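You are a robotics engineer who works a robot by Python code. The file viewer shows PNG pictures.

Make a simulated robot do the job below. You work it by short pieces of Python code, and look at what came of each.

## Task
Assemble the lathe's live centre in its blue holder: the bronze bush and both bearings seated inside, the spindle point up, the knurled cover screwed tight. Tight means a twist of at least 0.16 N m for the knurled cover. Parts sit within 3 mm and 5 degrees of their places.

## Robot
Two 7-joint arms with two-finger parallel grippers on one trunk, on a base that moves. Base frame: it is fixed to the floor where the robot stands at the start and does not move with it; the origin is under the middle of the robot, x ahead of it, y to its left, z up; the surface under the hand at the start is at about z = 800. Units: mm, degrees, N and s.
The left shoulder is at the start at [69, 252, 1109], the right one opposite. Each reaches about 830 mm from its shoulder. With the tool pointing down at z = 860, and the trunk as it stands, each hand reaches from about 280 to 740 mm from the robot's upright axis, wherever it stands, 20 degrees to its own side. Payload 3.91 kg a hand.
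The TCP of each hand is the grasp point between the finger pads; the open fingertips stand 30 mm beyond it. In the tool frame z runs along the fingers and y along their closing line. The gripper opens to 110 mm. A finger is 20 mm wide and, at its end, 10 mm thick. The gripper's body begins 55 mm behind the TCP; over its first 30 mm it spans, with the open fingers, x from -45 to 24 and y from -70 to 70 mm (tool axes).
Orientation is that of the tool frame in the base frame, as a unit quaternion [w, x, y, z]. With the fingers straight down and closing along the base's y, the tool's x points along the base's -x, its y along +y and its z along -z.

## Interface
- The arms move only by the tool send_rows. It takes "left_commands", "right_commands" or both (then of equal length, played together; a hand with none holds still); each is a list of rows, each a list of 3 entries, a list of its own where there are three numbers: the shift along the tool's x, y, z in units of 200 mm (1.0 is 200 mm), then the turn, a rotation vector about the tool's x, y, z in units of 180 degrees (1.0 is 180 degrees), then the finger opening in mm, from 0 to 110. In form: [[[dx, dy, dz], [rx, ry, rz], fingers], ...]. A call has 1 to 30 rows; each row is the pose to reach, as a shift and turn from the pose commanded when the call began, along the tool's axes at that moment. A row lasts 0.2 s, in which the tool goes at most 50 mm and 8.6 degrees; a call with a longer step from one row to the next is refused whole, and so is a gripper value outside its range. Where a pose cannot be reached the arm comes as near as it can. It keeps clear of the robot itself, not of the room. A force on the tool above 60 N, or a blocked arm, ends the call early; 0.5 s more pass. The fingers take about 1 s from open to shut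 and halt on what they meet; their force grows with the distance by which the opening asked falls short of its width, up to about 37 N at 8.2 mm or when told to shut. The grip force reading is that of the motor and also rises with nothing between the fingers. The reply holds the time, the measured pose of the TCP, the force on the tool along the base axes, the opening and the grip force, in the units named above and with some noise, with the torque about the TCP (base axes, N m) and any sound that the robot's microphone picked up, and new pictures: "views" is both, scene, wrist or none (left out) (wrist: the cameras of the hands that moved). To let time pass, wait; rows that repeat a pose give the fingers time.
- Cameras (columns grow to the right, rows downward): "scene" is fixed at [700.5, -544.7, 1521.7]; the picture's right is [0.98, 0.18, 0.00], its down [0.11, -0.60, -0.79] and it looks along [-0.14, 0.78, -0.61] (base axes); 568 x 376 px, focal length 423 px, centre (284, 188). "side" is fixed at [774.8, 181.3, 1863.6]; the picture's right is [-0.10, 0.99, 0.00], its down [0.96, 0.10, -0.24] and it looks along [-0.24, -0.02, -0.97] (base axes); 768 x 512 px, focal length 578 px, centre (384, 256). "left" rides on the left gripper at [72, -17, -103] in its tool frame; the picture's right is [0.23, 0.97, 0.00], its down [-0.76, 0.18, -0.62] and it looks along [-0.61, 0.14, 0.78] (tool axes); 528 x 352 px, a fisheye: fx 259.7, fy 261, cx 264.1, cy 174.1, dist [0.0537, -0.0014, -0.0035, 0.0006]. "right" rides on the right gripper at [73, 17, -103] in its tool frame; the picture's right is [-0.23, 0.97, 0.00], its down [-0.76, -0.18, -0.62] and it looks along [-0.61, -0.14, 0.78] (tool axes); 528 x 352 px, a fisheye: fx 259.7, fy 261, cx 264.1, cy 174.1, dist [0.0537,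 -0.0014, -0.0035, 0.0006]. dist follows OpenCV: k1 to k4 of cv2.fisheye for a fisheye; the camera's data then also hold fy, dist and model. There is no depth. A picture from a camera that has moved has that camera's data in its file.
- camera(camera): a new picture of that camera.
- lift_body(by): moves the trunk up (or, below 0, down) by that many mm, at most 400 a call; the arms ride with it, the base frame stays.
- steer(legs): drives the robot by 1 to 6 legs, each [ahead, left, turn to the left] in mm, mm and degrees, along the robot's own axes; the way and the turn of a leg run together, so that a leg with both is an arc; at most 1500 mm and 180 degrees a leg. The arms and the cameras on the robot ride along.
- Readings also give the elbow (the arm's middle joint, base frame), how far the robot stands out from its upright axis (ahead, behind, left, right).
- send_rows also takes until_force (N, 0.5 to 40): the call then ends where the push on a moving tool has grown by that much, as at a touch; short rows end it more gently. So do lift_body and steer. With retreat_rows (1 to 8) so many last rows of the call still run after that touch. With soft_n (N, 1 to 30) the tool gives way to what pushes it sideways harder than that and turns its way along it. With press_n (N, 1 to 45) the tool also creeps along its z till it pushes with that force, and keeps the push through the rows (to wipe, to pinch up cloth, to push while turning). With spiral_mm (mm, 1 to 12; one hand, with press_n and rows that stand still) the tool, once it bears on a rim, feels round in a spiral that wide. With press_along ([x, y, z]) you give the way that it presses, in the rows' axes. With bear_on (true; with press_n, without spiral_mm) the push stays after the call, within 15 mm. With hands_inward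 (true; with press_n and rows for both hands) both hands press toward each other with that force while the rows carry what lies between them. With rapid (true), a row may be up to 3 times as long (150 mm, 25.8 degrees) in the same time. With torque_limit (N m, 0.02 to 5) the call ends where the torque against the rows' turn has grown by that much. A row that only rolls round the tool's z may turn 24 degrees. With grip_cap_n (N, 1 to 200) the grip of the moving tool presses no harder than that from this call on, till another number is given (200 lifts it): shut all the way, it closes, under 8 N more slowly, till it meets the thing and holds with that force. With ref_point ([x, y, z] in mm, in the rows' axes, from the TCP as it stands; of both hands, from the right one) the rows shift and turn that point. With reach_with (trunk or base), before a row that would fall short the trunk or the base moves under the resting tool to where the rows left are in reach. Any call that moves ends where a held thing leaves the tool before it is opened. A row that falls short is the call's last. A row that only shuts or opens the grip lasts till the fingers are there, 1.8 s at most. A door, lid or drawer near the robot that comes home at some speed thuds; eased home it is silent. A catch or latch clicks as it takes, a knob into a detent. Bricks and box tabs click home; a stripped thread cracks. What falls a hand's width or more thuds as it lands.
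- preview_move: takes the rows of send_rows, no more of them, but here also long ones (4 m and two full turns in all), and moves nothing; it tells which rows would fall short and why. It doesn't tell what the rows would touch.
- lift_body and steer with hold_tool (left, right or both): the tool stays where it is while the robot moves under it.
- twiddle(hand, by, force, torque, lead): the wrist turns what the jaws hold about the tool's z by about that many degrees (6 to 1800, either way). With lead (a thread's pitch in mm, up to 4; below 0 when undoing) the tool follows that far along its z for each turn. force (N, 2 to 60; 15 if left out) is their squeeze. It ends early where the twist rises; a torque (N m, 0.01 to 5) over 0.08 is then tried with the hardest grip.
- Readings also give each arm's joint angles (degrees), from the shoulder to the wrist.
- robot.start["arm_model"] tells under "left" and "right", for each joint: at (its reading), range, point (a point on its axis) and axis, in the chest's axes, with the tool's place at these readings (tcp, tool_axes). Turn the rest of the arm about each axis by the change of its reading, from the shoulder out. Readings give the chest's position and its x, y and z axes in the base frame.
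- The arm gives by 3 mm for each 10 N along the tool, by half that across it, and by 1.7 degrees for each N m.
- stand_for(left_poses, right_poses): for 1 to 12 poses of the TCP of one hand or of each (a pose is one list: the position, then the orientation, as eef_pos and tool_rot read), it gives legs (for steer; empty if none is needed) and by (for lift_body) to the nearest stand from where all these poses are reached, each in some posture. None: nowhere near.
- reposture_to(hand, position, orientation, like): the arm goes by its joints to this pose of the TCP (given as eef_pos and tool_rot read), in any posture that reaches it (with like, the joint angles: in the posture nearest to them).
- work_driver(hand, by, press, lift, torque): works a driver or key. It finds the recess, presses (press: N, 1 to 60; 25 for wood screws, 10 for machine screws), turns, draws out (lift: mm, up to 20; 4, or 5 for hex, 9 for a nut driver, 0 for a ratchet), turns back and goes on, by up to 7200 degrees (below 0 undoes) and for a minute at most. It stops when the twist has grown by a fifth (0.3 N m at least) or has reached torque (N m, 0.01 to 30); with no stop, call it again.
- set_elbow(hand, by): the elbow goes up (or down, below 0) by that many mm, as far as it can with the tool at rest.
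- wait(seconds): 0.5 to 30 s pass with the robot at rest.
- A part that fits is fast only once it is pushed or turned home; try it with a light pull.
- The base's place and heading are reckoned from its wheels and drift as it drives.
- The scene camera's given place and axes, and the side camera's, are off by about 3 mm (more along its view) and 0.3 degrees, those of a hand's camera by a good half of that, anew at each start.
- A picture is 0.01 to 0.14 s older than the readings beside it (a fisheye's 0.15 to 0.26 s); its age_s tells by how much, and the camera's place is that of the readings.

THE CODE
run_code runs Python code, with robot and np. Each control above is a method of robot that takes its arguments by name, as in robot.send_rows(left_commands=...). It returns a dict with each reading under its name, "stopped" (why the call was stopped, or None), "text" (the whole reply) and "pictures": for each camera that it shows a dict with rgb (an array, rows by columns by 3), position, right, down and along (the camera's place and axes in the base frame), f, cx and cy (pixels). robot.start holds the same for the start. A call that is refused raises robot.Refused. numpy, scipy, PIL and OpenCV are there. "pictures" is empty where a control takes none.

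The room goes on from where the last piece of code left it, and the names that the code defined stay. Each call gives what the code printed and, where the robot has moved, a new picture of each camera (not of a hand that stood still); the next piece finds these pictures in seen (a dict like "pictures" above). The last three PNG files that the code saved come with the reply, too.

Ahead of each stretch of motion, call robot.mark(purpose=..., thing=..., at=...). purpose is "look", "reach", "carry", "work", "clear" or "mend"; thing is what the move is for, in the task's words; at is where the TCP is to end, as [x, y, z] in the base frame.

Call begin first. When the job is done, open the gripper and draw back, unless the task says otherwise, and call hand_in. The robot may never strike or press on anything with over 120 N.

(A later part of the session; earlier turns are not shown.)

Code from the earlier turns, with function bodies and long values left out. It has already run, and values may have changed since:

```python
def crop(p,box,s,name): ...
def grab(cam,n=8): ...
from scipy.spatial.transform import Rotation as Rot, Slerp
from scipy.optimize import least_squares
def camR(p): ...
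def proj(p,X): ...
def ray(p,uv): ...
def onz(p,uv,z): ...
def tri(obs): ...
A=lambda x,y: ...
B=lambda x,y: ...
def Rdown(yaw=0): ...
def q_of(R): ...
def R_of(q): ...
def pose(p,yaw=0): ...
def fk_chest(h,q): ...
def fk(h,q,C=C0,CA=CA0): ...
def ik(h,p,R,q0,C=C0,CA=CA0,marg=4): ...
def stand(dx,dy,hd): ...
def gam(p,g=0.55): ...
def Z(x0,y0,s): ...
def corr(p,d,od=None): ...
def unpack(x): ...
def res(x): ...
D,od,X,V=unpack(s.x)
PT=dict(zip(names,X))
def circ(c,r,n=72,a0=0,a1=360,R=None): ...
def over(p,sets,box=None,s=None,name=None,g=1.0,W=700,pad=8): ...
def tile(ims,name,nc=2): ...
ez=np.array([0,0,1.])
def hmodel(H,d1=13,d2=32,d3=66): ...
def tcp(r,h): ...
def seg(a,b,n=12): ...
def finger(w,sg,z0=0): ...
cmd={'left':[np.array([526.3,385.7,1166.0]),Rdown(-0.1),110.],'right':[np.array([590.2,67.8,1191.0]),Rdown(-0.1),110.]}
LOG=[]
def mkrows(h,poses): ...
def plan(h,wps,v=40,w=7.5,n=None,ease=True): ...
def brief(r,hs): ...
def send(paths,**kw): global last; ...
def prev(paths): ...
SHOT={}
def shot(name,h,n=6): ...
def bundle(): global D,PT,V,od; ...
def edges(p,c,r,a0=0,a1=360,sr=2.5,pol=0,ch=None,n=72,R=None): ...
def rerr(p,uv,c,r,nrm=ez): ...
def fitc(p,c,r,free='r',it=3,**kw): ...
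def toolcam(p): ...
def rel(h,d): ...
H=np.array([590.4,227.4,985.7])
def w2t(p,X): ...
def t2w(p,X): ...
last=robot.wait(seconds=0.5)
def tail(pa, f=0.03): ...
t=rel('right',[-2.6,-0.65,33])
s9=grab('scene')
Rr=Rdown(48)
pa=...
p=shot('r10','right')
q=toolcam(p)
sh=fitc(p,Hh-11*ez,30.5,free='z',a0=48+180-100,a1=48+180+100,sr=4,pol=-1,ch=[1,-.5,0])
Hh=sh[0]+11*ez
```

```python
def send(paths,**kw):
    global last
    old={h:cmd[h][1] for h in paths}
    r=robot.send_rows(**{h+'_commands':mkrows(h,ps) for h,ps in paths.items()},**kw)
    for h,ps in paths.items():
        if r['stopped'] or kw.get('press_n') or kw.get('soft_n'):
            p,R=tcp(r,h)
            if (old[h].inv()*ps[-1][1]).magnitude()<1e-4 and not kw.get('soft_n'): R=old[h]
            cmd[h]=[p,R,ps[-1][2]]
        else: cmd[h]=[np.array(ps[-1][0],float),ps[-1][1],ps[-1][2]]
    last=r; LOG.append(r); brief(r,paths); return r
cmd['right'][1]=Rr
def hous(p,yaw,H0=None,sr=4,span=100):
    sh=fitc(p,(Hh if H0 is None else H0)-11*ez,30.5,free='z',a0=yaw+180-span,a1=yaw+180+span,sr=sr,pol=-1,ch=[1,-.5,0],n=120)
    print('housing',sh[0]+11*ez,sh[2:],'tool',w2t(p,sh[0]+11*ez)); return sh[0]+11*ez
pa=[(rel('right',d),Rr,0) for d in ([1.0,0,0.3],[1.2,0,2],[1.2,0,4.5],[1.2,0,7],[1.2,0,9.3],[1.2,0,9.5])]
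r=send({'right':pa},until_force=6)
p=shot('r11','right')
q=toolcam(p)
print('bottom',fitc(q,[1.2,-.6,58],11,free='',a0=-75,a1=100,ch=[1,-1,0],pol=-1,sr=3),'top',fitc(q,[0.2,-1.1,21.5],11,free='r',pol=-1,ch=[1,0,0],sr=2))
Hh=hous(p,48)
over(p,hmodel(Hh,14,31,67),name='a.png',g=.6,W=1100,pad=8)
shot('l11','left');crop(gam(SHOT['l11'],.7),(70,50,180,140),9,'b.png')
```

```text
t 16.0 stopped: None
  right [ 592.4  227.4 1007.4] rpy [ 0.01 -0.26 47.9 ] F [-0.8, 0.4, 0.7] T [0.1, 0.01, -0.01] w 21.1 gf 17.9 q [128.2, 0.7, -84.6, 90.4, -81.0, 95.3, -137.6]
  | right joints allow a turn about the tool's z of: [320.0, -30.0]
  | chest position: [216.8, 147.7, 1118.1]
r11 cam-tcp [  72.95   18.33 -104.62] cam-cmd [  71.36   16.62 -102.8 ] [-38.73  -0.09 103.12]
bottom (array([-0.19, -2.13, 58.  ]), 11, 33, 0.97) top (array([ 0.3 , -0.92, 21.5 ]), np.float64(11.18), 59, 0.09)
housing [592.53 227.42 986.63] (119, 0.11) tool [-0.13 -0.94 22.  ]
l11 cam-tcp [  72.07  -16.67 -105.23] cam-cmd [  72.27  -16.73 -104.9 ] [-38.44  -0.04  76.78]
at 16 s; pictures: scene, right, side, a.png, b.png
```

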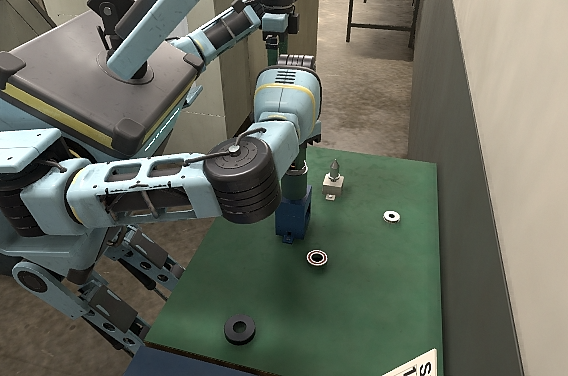

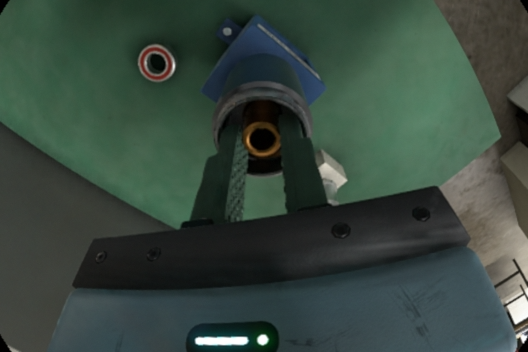

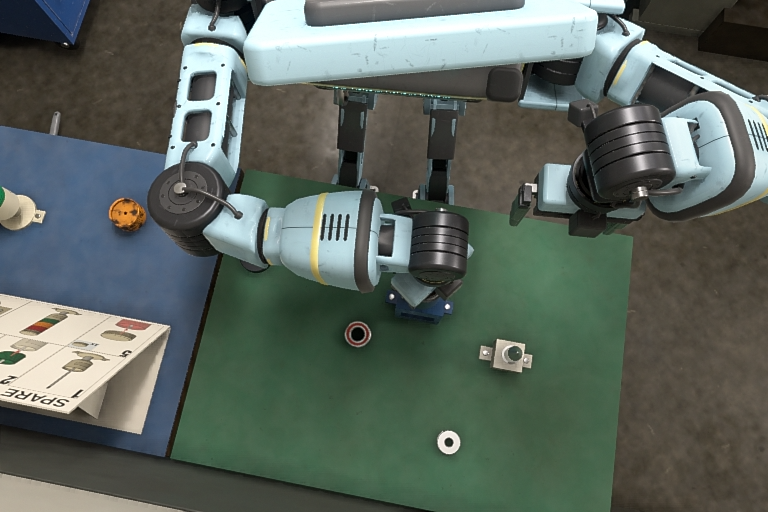

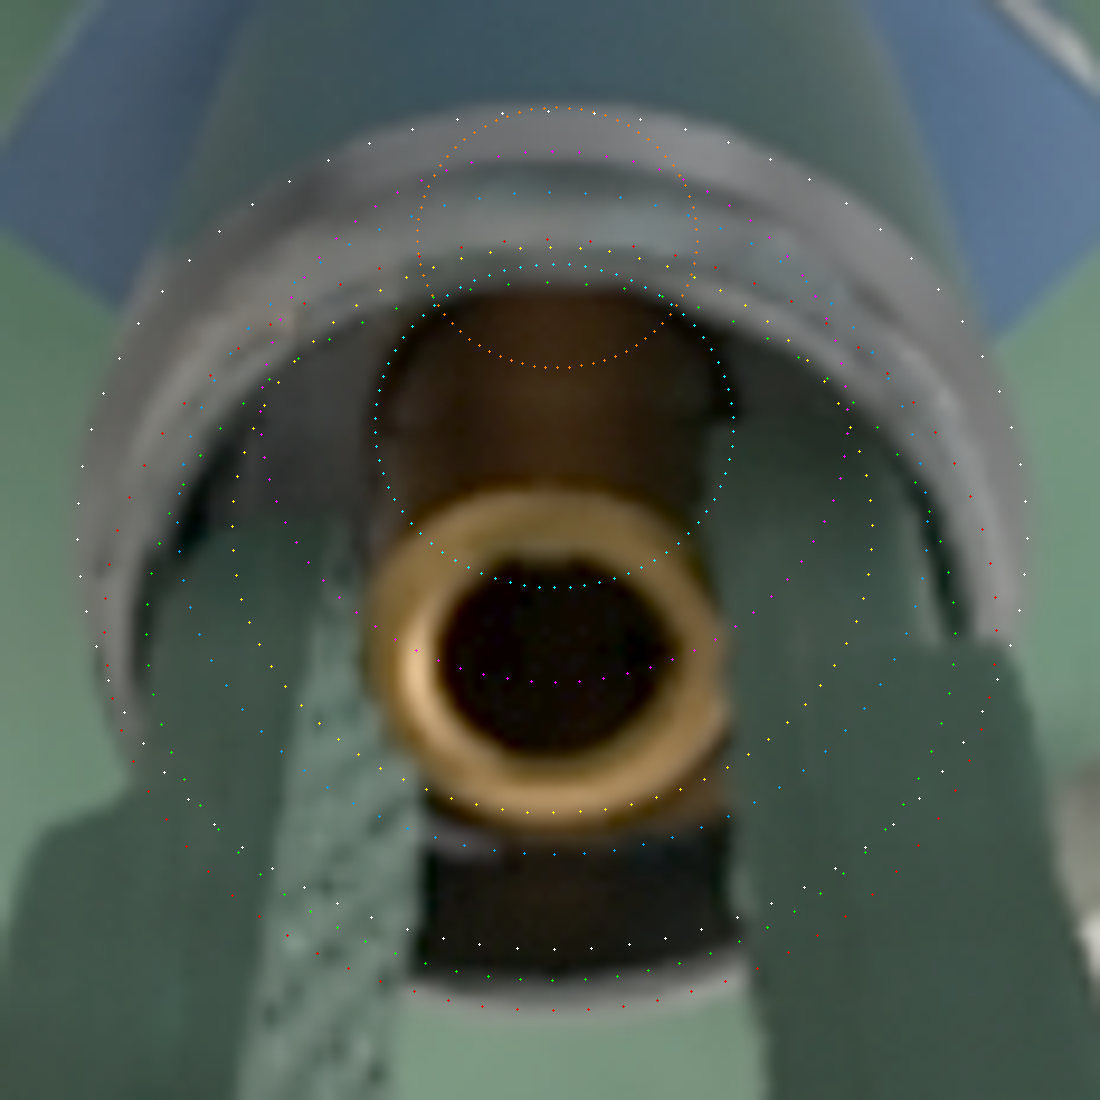

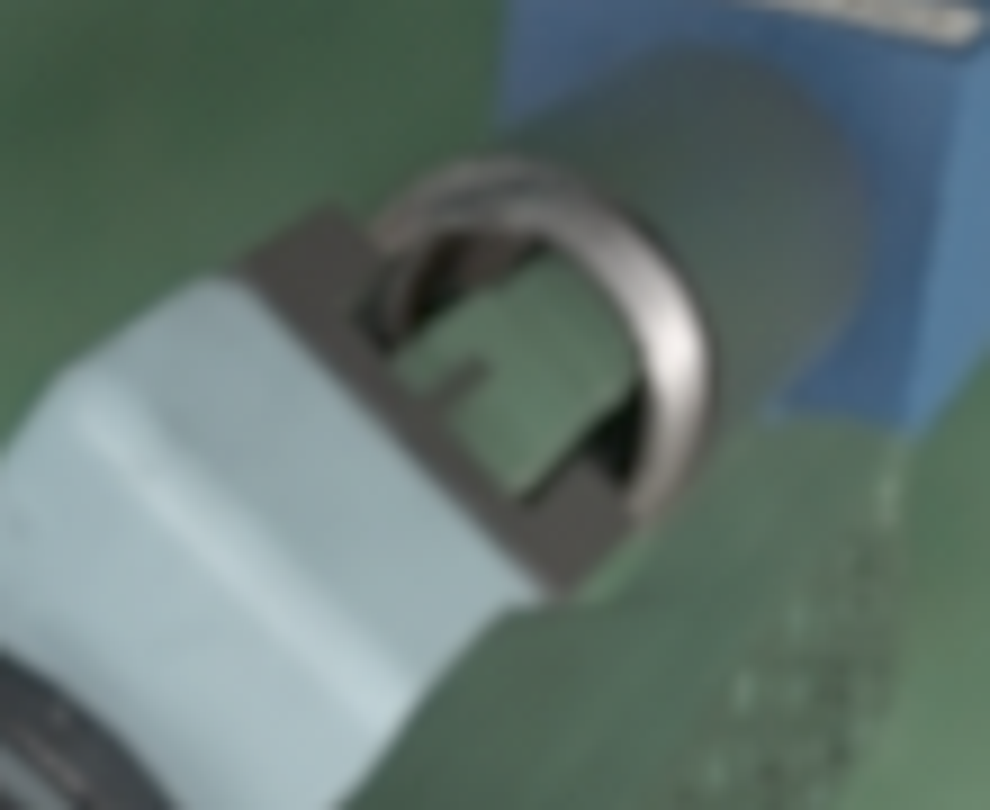

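```python
t=rel('right',[0,0,2])
r=send({'right':[(t,Rr,0),(t,Rr,24.3),(t,Rr,24.3)]})
p=shot('r12','right')
Hh=hous(p,48)
over(p,hmodel(Hh,14,31,67),name='a.png',g=.5,W=1000,pad=8)
```

```text
t 16.7 stopped: None
  right [ 592.1  227.6 1007.2] rpy [ 0.07 -0.41 47.9 ] F [-1.0, 1.6, 2.3] T [0.02, -0.02, 0.0] w 21.9 gf 0.0 q [128.2, 0.7, -84.5, 90.4, -81.1, 95.3, -137.6]
  | left_mean force: [0.09, -0.32, -0.11]
  | right_mean force: [-0.79, 1.02, 2.0]
  | right joints allow a turn about the tool's z of: [320.0, -30.0]
  | chest position: [216.6, 147.5, 1118.1]
r12 cam-tcp [  72.89   18.23 -104.7 ] cam-cmd [  71.63   16.77 -104.5 ] [-38.8   -0.05 103.1 ]
housing [592.51 227.33 987.13] (119, 0.12) tool [-0.14 -1.22 21.3 ]
at 17 s; pictures: scene, side, a.png
```

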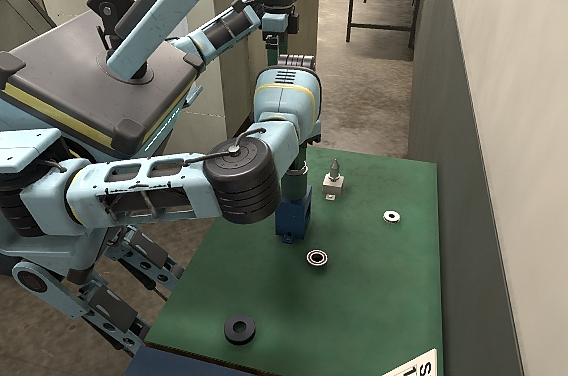

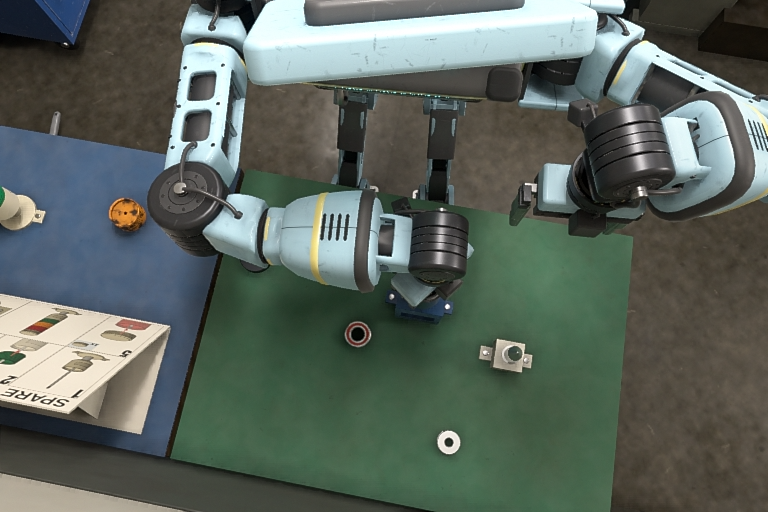

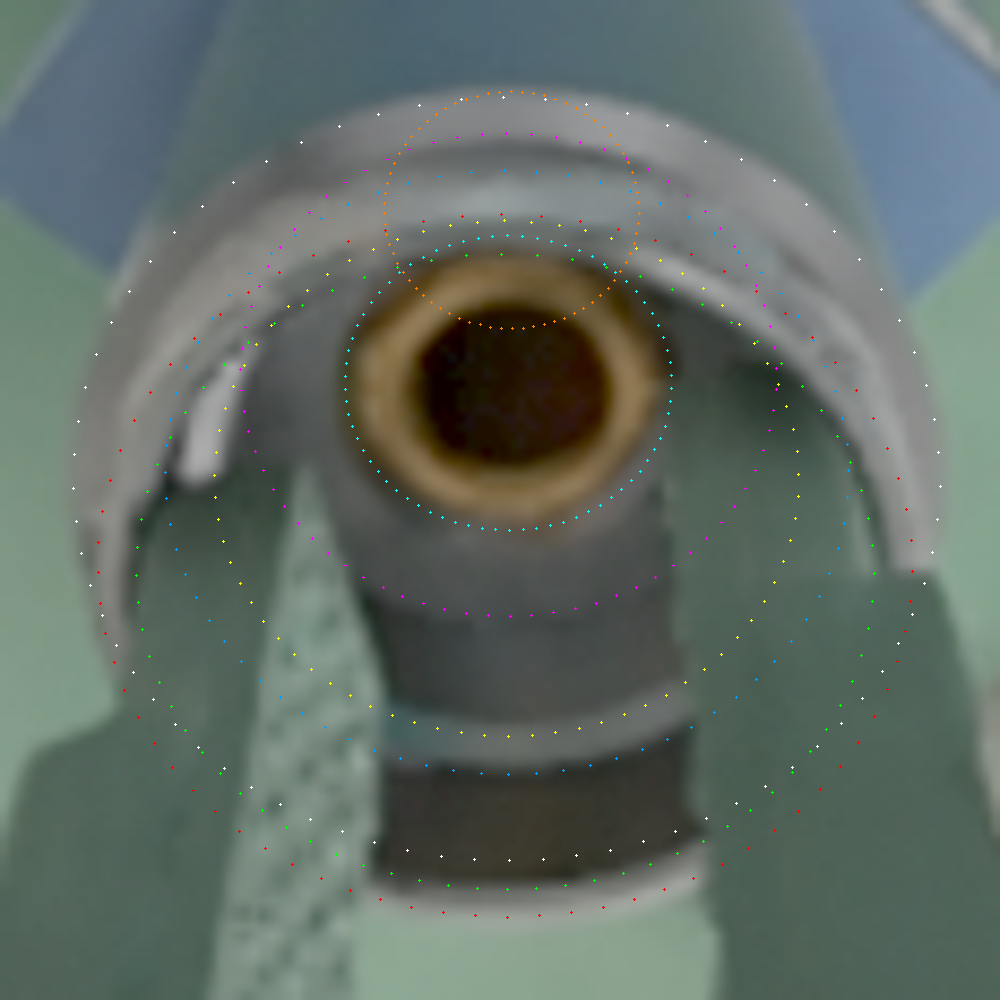

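```python
print(fitc(p,Hh-31*ez,10.5,free='r',pol=-1,ch=[1,0,-1],sr=3),Hh)
c=cmd['right'][0]
pr=[(c+[0,0,1],Rr,18)]+tail(plan('right',[(c+[0,0,35],Rr,18),([590,170,1080],Rdown(35),35),([590,30,1090],Rdown(-10),66)],n=12))
W=PT['white']
pl=tail(plan('left',[([760,325,1010],Rdown(0),75),([W[0],W[1],860],Rdown(0),60)],n=len(pr)-1))
print(len(pr),len(pl));prev({'right':pr,'left':pl})
robot.mark(purpose='reach',thing='thrust bearing',at=[832,299,835])
r=send({'right':pr,'left':pl})
p=shot('l13','left');shot('r13','right');s13=grab('side')
q=toolcam(p)
over(q,[finger(62,1),finger(62,-1),circ([0,0,50],20),circ([0,0,60],20)],name='a.png',g=.6,W=1200)
crop(gam(s13,.7),(400,258,452,310),14,'b.png')
```

```text
(array([592.74, 227.26, 956.13]), np.float64(11.0), 72, 0.12) [592.51 227.33 987.13]
14 14
every row is in reach
t 19.8 stopped: None
  right [ 590.8   30.1 1090.2] rpy [ -0.02   0.23 -10.1 ] F [-1.0, 0.5, -0.2] T [0.02, 0.01, -0.02] w 64.8 gf 0.0 q [139.6, 33.0, -83.7, 109.6, -67.5, 100.1, -90.4]
  left [832.1 298.4 860.3] rpy [-0.11  0.23 -0.  ] F [0.2, 0.6, 0.1] T [0.0, 0.01, -0.03] w 61.0 gf 0.1 q [115.9, 13.8, -95.7, 48.8, 92.0, -83.2, 35.2]
  | left joints allow a turn about the tool's z of: [200.0, -130.0]
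  | right joints allow a turn about the tool's z of: [270.0, -80.0]
  | chest position: [216.8, 148.4, 1117.8]
l13 cam-tcp [  73.22  -16.41 -104.28] cam-cmd [  72.54  -16.78 -104.9 ] [-38.34   0.05  76.88]
r13 cam-tcp [  73.41   15.2  -101.71] cam-cmd [  72.21   15.6  -102.2 ] [-38.31   0.06 103.24]
at 20 s; pictures: scene, right, left, side, a.png, b.png
```

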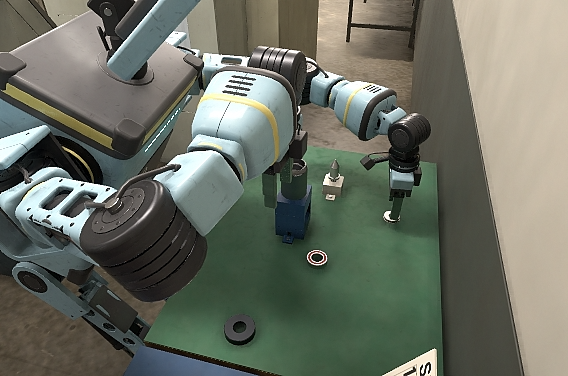

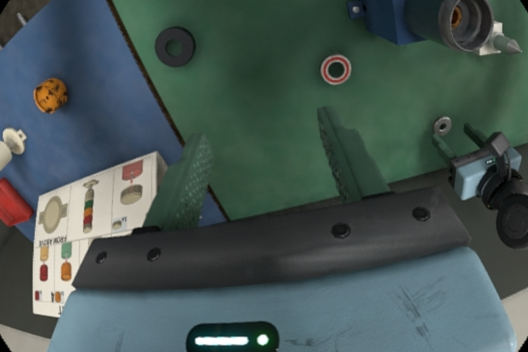

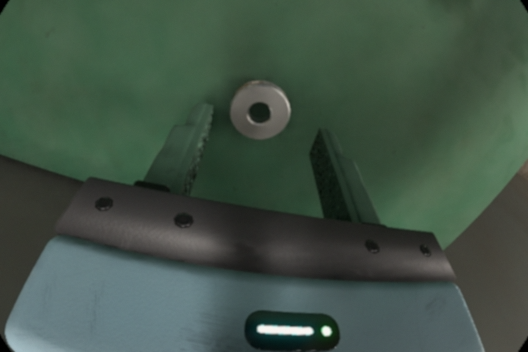

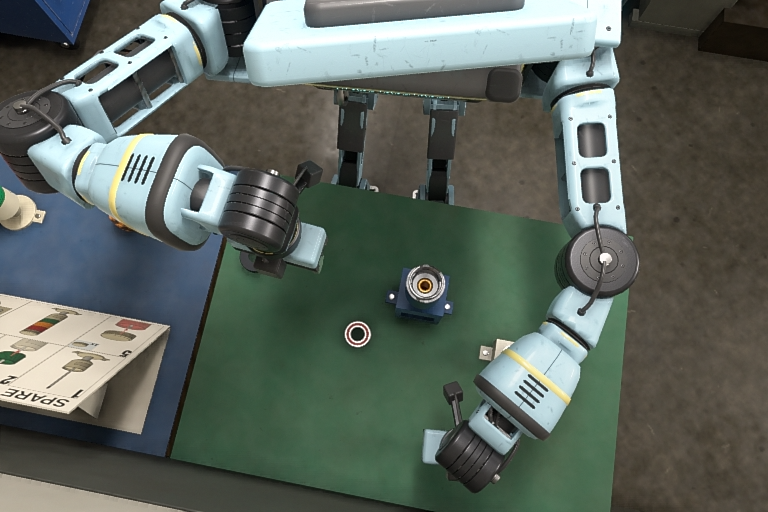

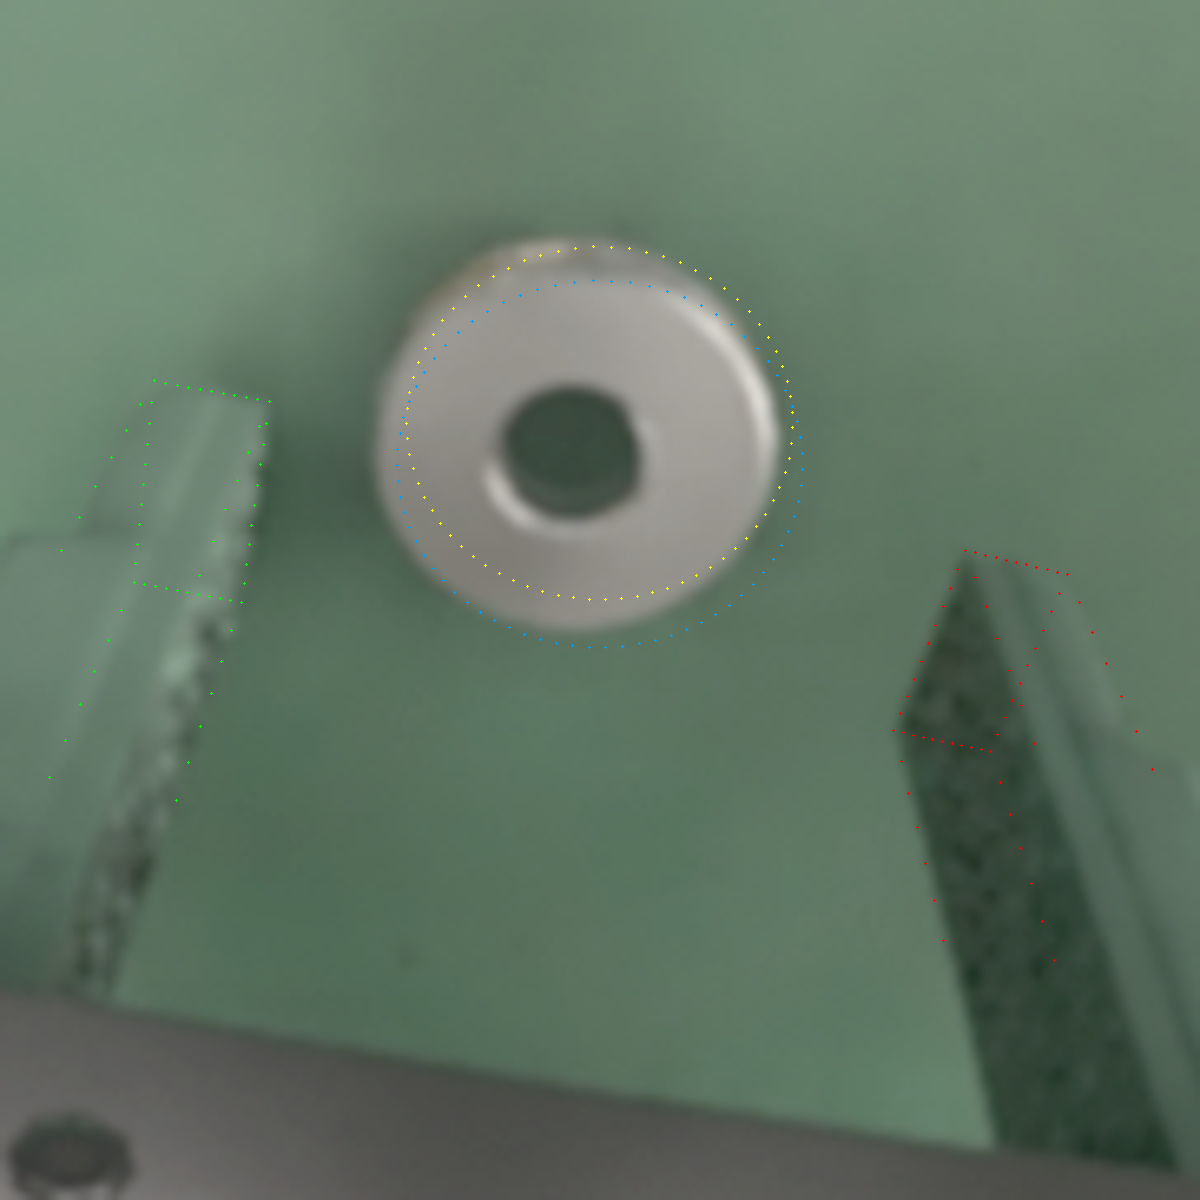

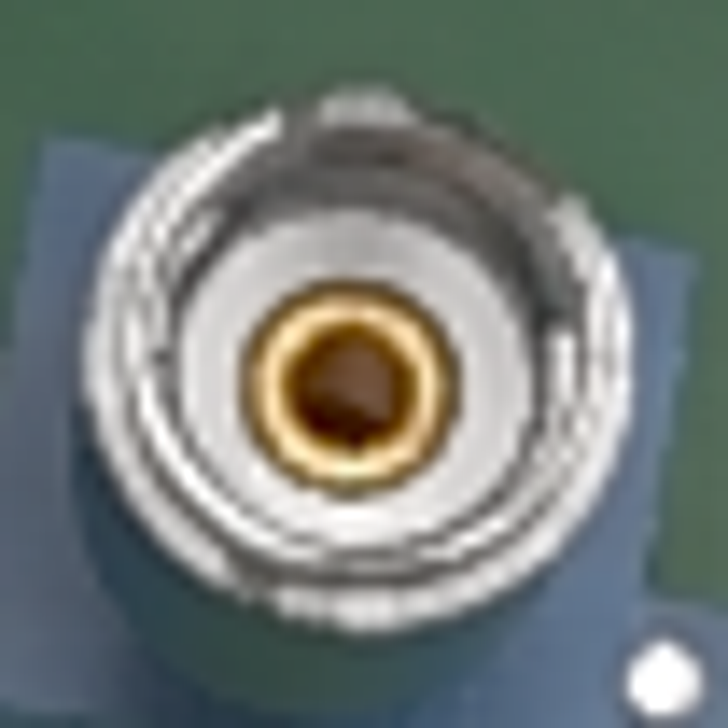

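```python
def fitring(q,c,R,h,ri=None,ch=[1,-.6,0],sr=3,it=3,fixR=True,pol=-1,a=0,far=80,near=70):
    c=np.array(c,float)
    for k in range(it):
        e1=edges(q,c,R,a0=a+180-far,a1=a+180+far,ch=ch,pol=pol,sr=sr);e2=edges(q,c+h*ez,R,a0=a-near,a1=a+near,ch=ch,pol=pol,sr=sr)
        def f(x):
            cc=x[:3] if fixR else np.r_[x[:2],c[2]];RR=R if fixR else x[2]
            return np.r_[rerr(q,e1,cc,RR),rerr(q,e2,cc+x[3]*ez,RR)]
        s=least_squares(f,np.r_[c[:2],c[2] if fixR else R,h],loss='cauchy',f_scale=.2)
        c[:2]=s.x[:2];h=s.x[3]
        if fixR:c[2]=s.x[2]
        else:R=s.x[2]
    return c,round(R,2),round(h,2),round(float(np.median(abs(s.fun))),2)
print(fitring(q,[1,-2.5,50],20,10,a=-12),fitring(q,[1,-2.5,50],20,10,fixR=False,a=-12))
print(fitc(q,[1,-2.5,51],7.2,a0=-70,a1=50,ch=[1,-.6,0],pol=1,free=''),fitc(q,[1,-2.5,60],7.2,a0=110,a1=230,ch=[1,-.6,0],pol=1,free=''))
Ww=t2w(p,fitring(q,[1,-2.5,50],20,10,a=-12)[0]);print(Ww)
Wv=np.array([831.8,298.5,809.5])
tile([over(V['sc'],[circ(Wv,20),circ(Wv-9*ez,20)],g=.7,W=600,pad=4),over(V['sc'],[circ(PT['red'],23.5),circ(PT['red']-12*ez,23.5)],g=.7,W=600,pad=4),over(SHOT['r13'],[circ(Wv,20),circ(Wv-9*ez,20)],g=.7,W=600,pad=4),over(SHOT['r6'],[circ(PT['red'],23.5),circ(PT['red']-12*ez,23.5)],g=.7,W=600,pad=4)],'a.png')
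```

```text
(array([-1.87, -2.47, 55.81]), 20, np.float64(10.56), 0.08) (array([ 0.82, -3.  , 50.  ]), np.float64(19.25), np.float64(10.29), 0.08)
(array([ 1.14, -3.09, 51.  ]), 7.2, 72, 0.07) (array([-0.26, -1.45, 60.  ]), 7.2, 35, 0.28)
[832.83 296.49 805.42]
at 20 s; pictures: a.png
```

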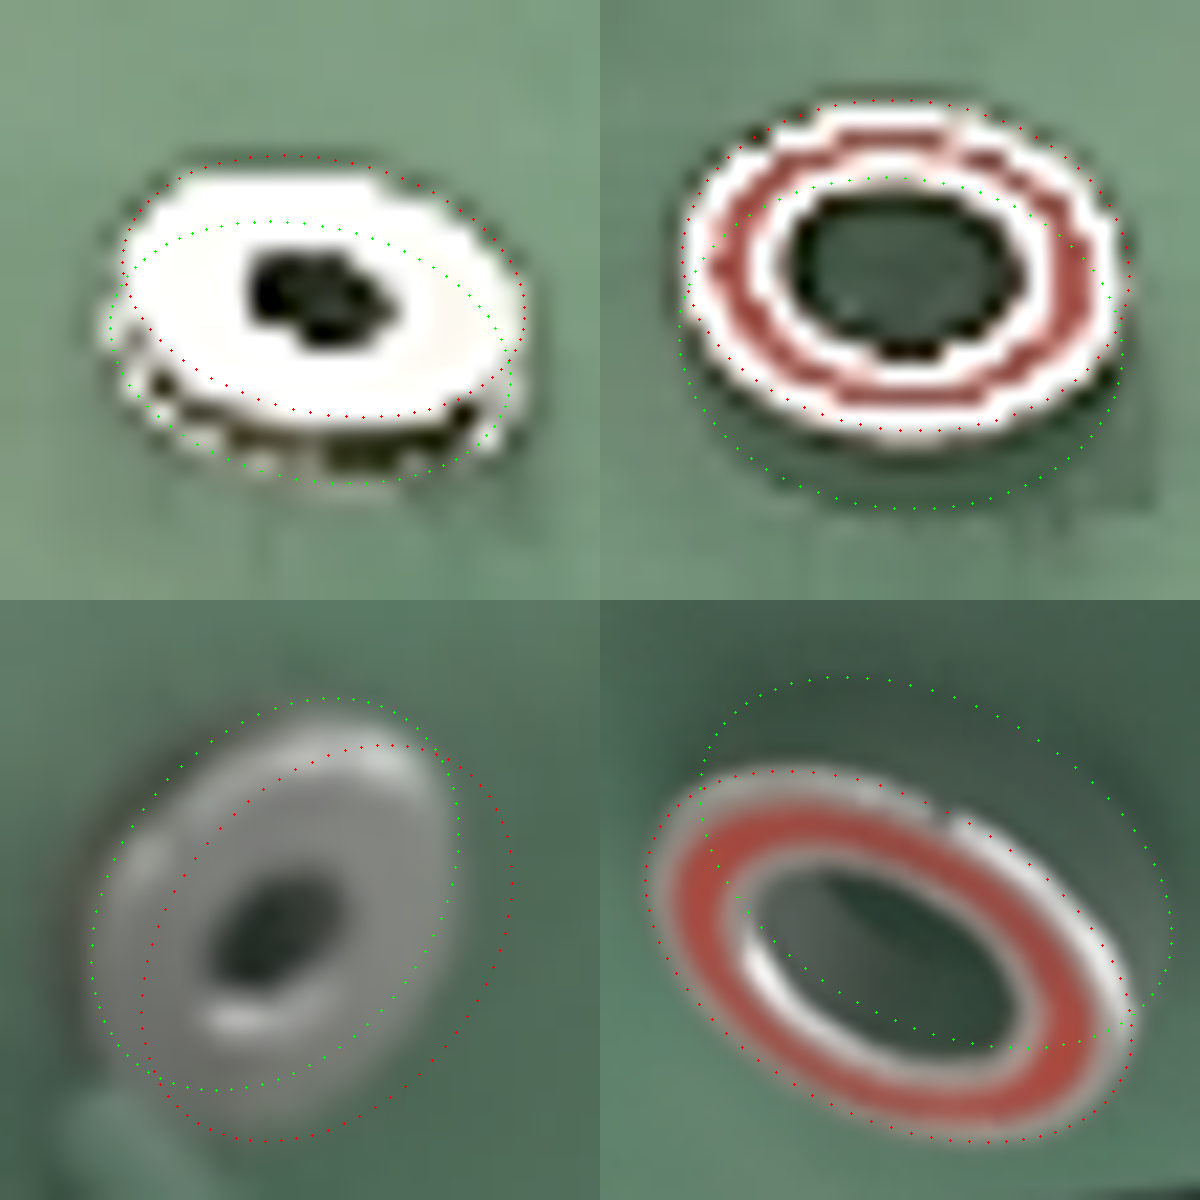

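```python
Rl=Rdown(0)
t=rel('left',[0.6,-2.8,25])
r=send({'left':tail(plan('left',[(t,Rl,48)],n=3))})
p=shot('l14','left');q=toolcam(p)
print(fitring(q,[0,0,26],19.5,10.5,a=-12),fitring(q,[0,0,25],19.5,10.5,fixR=False,a=-12))
over(q,[finger(50,1),finger(50,-1),circ([0,0,25],19.5),circ([0,0,35.5],19.5)],name='a.png',g=.6,W=1100)
s14=grab('scene');crop(gam(s14,.7),(370,190,415,235),16,'b.png')
shot('r14','right');crop(gam(SHOT['r14'],.7),(415,100,475,160),12,'c.png')
```

```text
t 21.1 stopped: None
  left [831.4 297.  834.2] rpy [-0.11  0.23 -0.  ] F [0.0, 0.0, 0.3] T [0.04, -0.02, 0.01] w 47.0 gf 0.0 q [113.5, 12.6, -95.6, 46.6, 90.8, -81.4, 34.4]
  | left joints allow a turn about the tool's z of: [200.0, -130.0]
  | chest position: [216.9, 148.5, 1117.7]
l14 cam-tcp [  71.72  -18.71 -105.48] cam-cmd [  71.14  -17.68 -105.  ] [-38.44  -0.02  76.93]
(array([ 0.83,  0.53, 27.05]), 19.5, np.float64(9.48), 0.12) (array([ 1.91,  0.26, 25.  ]), np.float64(19.17), np.float64(9.53), 0.12)
r14 cam-tcp [  73.46   15.23 -101.71] cam-cmd [  72.12   15.71 -102.1 ] [-38.32   0.04 103.17]
at 21 s; pictures: scene, left, side, a.png, b.png, c.png
```

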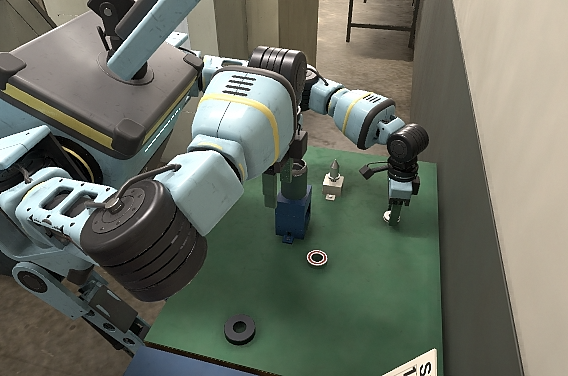

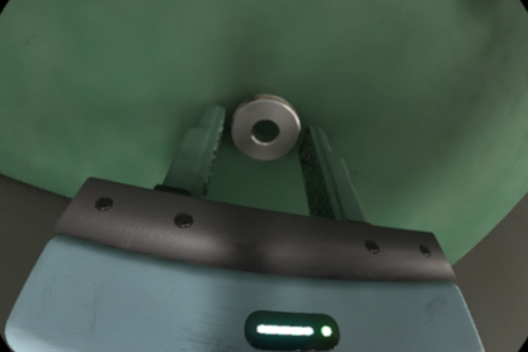

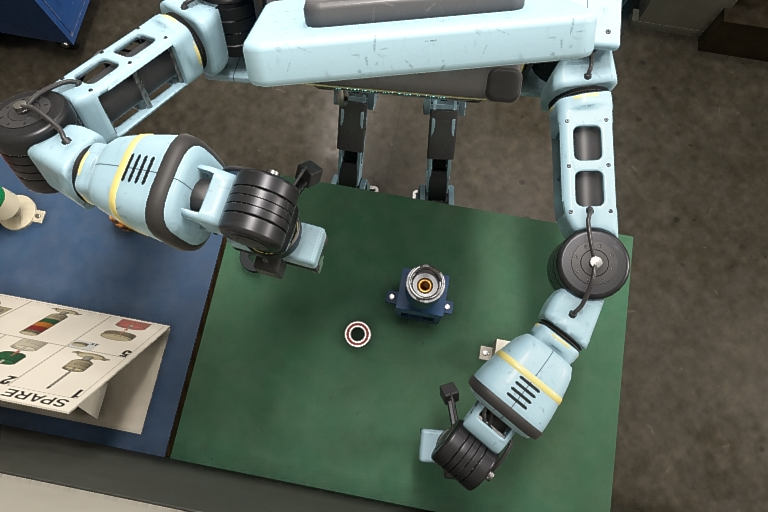

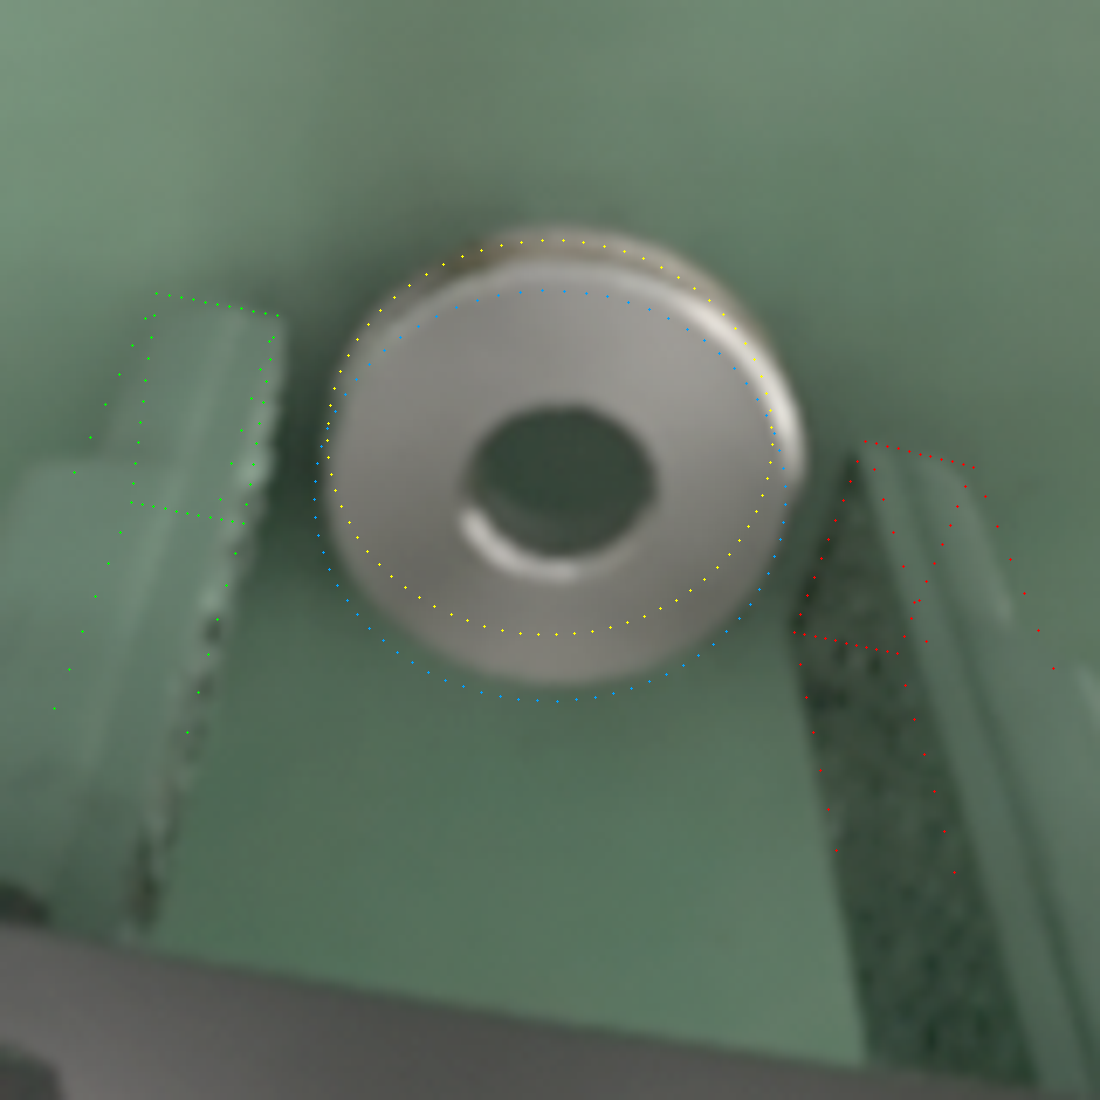

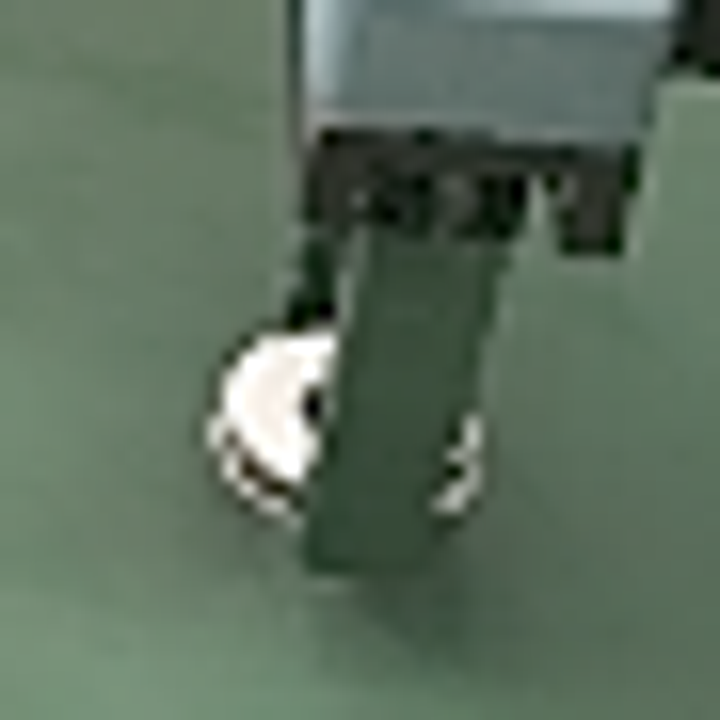

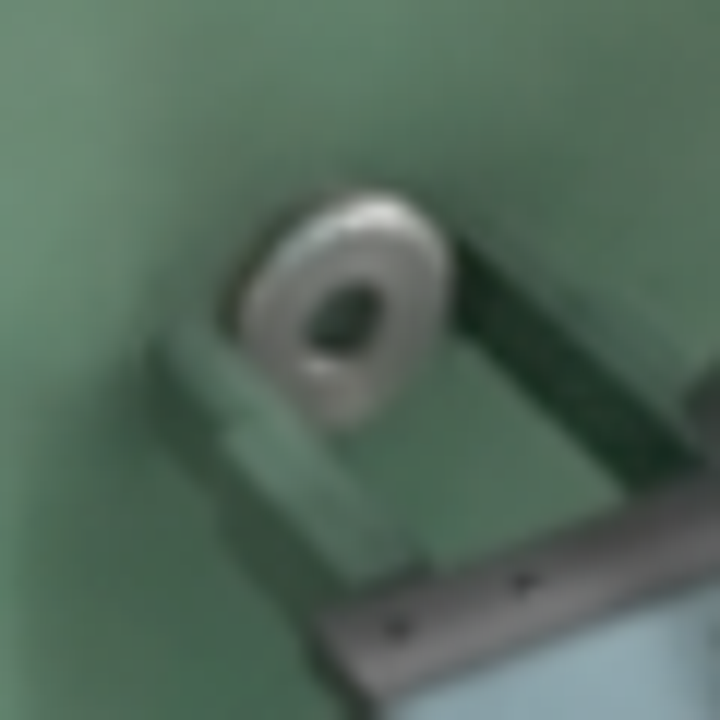

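```python
t=rel('left',[0.8,0.3,0.8])
r=send({'left':[(t,Rl,44),(t,Rl,0)]},grip_cap_n=18)
p=shot('l15','left');q=toolcam(p)
Rw=(r['left_gripper_width']+0.9)/2
print(fitring(q,[0,0,26],Rw,10,a=-12,far=65,near=60),fitring(q,[0,0,25],19.5,10,fixR=False,a=-12,far=65,near=60))
over(q,[finger(2*Rw,1),finger(2*Rw,-1),circ([0,0,25],Rw),circ([0,0,35],Rw)],name='a.png',g=.6,W=1000)
shot('r15','right');crop(gam(SHOT['r15'],.7),(415,100,475,160),12,'c.png')
```

```text
t 22.0 stopped: None
  left [829.8 297.  834.7] rpy [0.11 0.11 0.11] F [-0.6, -0.6, -0.6] T [-0.01, 0.02, -0.01] w 39.0 gf 16.4 q [113.4, 13.0, -95.7, 47.5, 90.6, -81.2, 34.9]
  | left joints allow a turn about the tool's z of: [200.0, -130.0]
  | chest position: [216.8, 148.4, 1117.7]
l15 cam-tcp [  71.64  -17.05 -103.79] cam-cmd [  72.04  -16.88 -104.4 ] [-38.38   0.06  76.83]
(array([-3.06,  0.32, 30.46]), 19.95, np.float64(10.99), 0.17) (array([-0.05, -0.37, 25.  ]), np.float64(19.09), np.float64(10.85), 0.16)
r15 cam-tcp [  73.49   15.08 -101.71] cam-cmd [  72.11   15.62 -102.1 ] [-38.31   0.04 103.18]
at 22 s; pictures: scene, left, side, a.png, c.png
```

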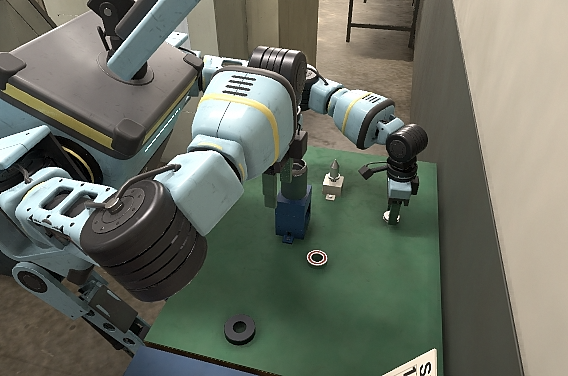

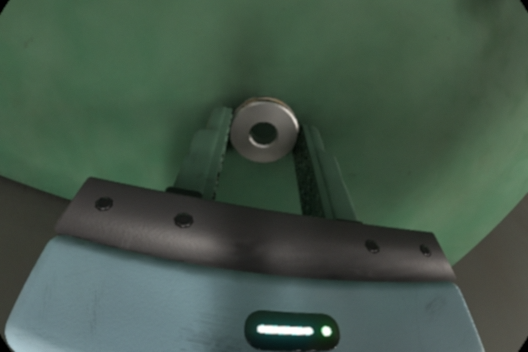

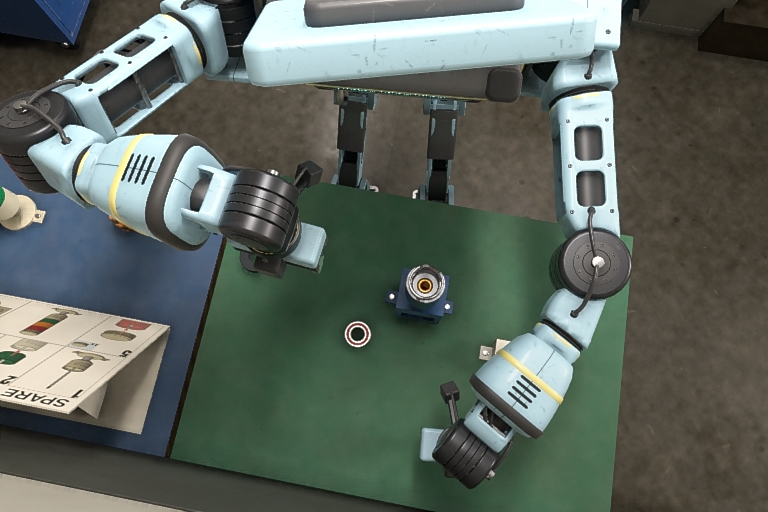

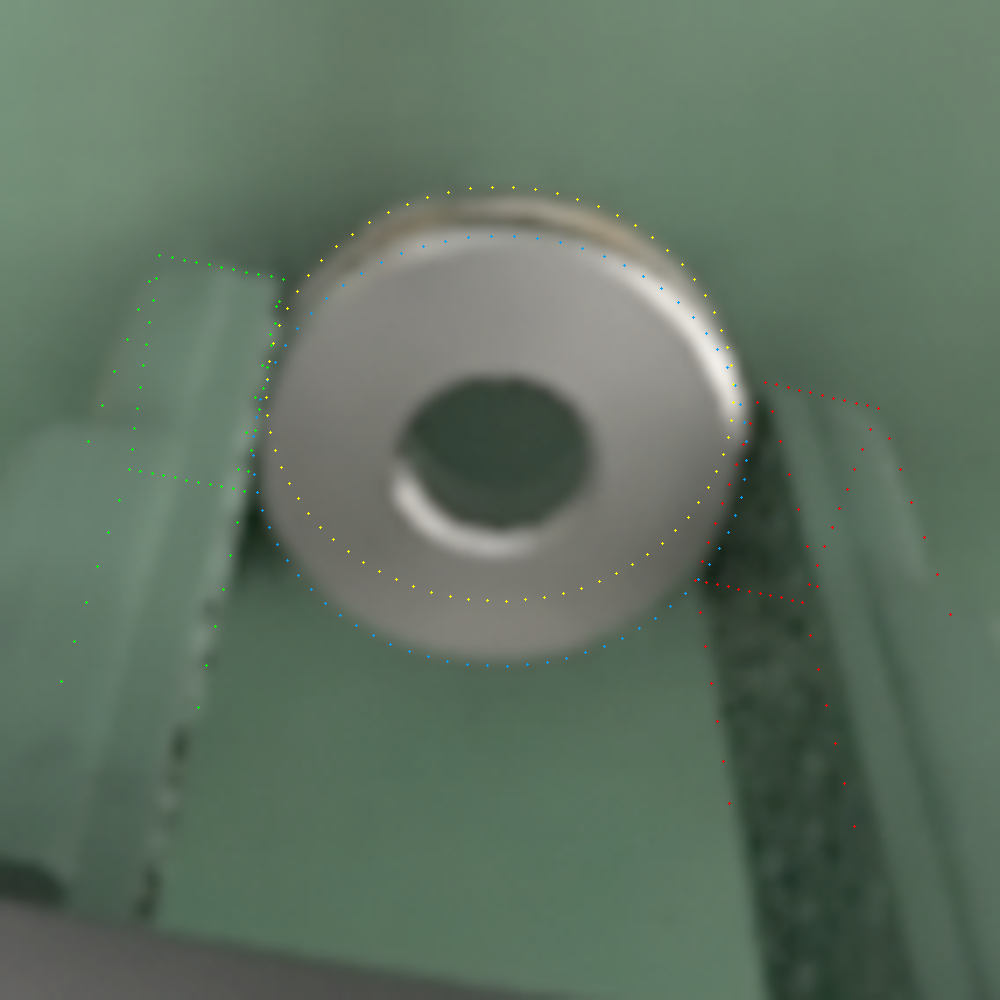

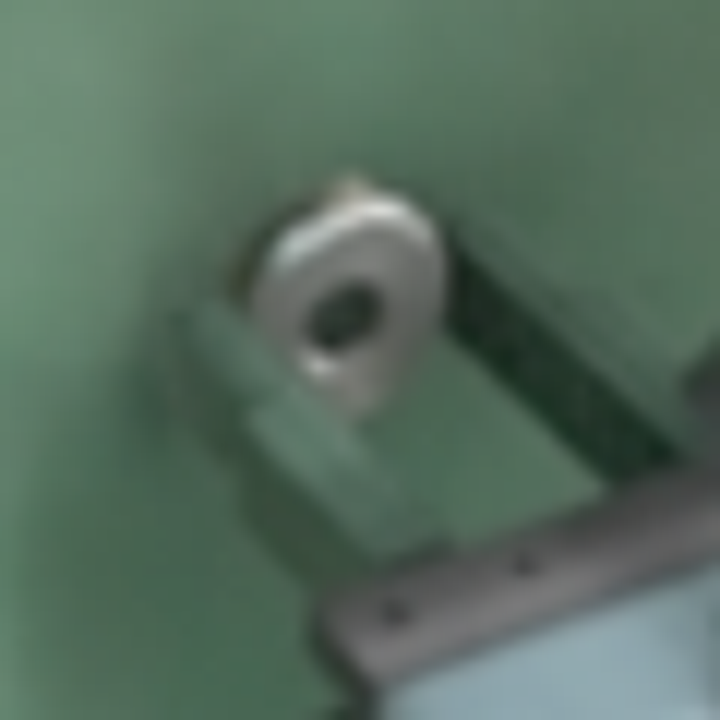

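```python
c=cmd['left'][0]
pa=tail(plan('left',[(c+[-8,-3,60],Rl,0),([740,270,1015],Rl,0),([630,238,1052],Rl,0),([590.5,227.5,1029],Rl,0)],v=40),0.02)
prev({'left':pa})
robot.mark(purpose='carry',thing='thrust bearing',at=[590.5,227.5,1017])
r=send({'left':pa})
last=robot.wait(seconds=0.5)
p=shot('l16','left');q=toolcam(p)
Hh=hous(p,-12,H,sr=6)
Ht=w2t(p,Hh)
over(q,hmodel(Ht,-14,-31,-67)[:2]+[circ(Ht+11*ez,30.5),circ([0,0,25.5],20),circ([0,0,34.5],20)],name='a.png',g=.6,W=1100)
shot('r16','right');crop(gam(SHOT['r16'],.7),(425,0,528,80),11,'b.png')
s16=grab('scene');crop(gam(s16,.7),(265,120,325,205),12,'c.png')
```

```text
every row is in reach
t 24.6 stopped: None
  left [ 588.1  227.  1029.1] rpy [0.11 0.11 0.11] F [-0.4, -0.2, -1.4] T [-0.01, 0.0, -0.01] w 38.8 gf 16.3 q [134.7, 27.6, -88.1, 111.5, 106.3, -93.4, 84.8]
  | left joints allow a turn about the tool's z of: [260.0, -90.0]
  | chest position: [215.7, 148.6, 1118.5]
l16 cam-tcp [  71.26  -18.65 -104.25] cam-cmd [  72.9  -19.4 -104.7] [-38.37   0.05  76.84]
housing [590.85 225.67 986.  ] (113, 0.07) tool [-1.48  0.73 44.07]
r16 cam-tcp [  73.46   15.23 -101.71] cam-cmd [  71.85   15.87 -101.8 ] [-38.32   0.04 103.17]
at 25 s; pictures: scene, left, side, a.png, b.png, c.png
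```

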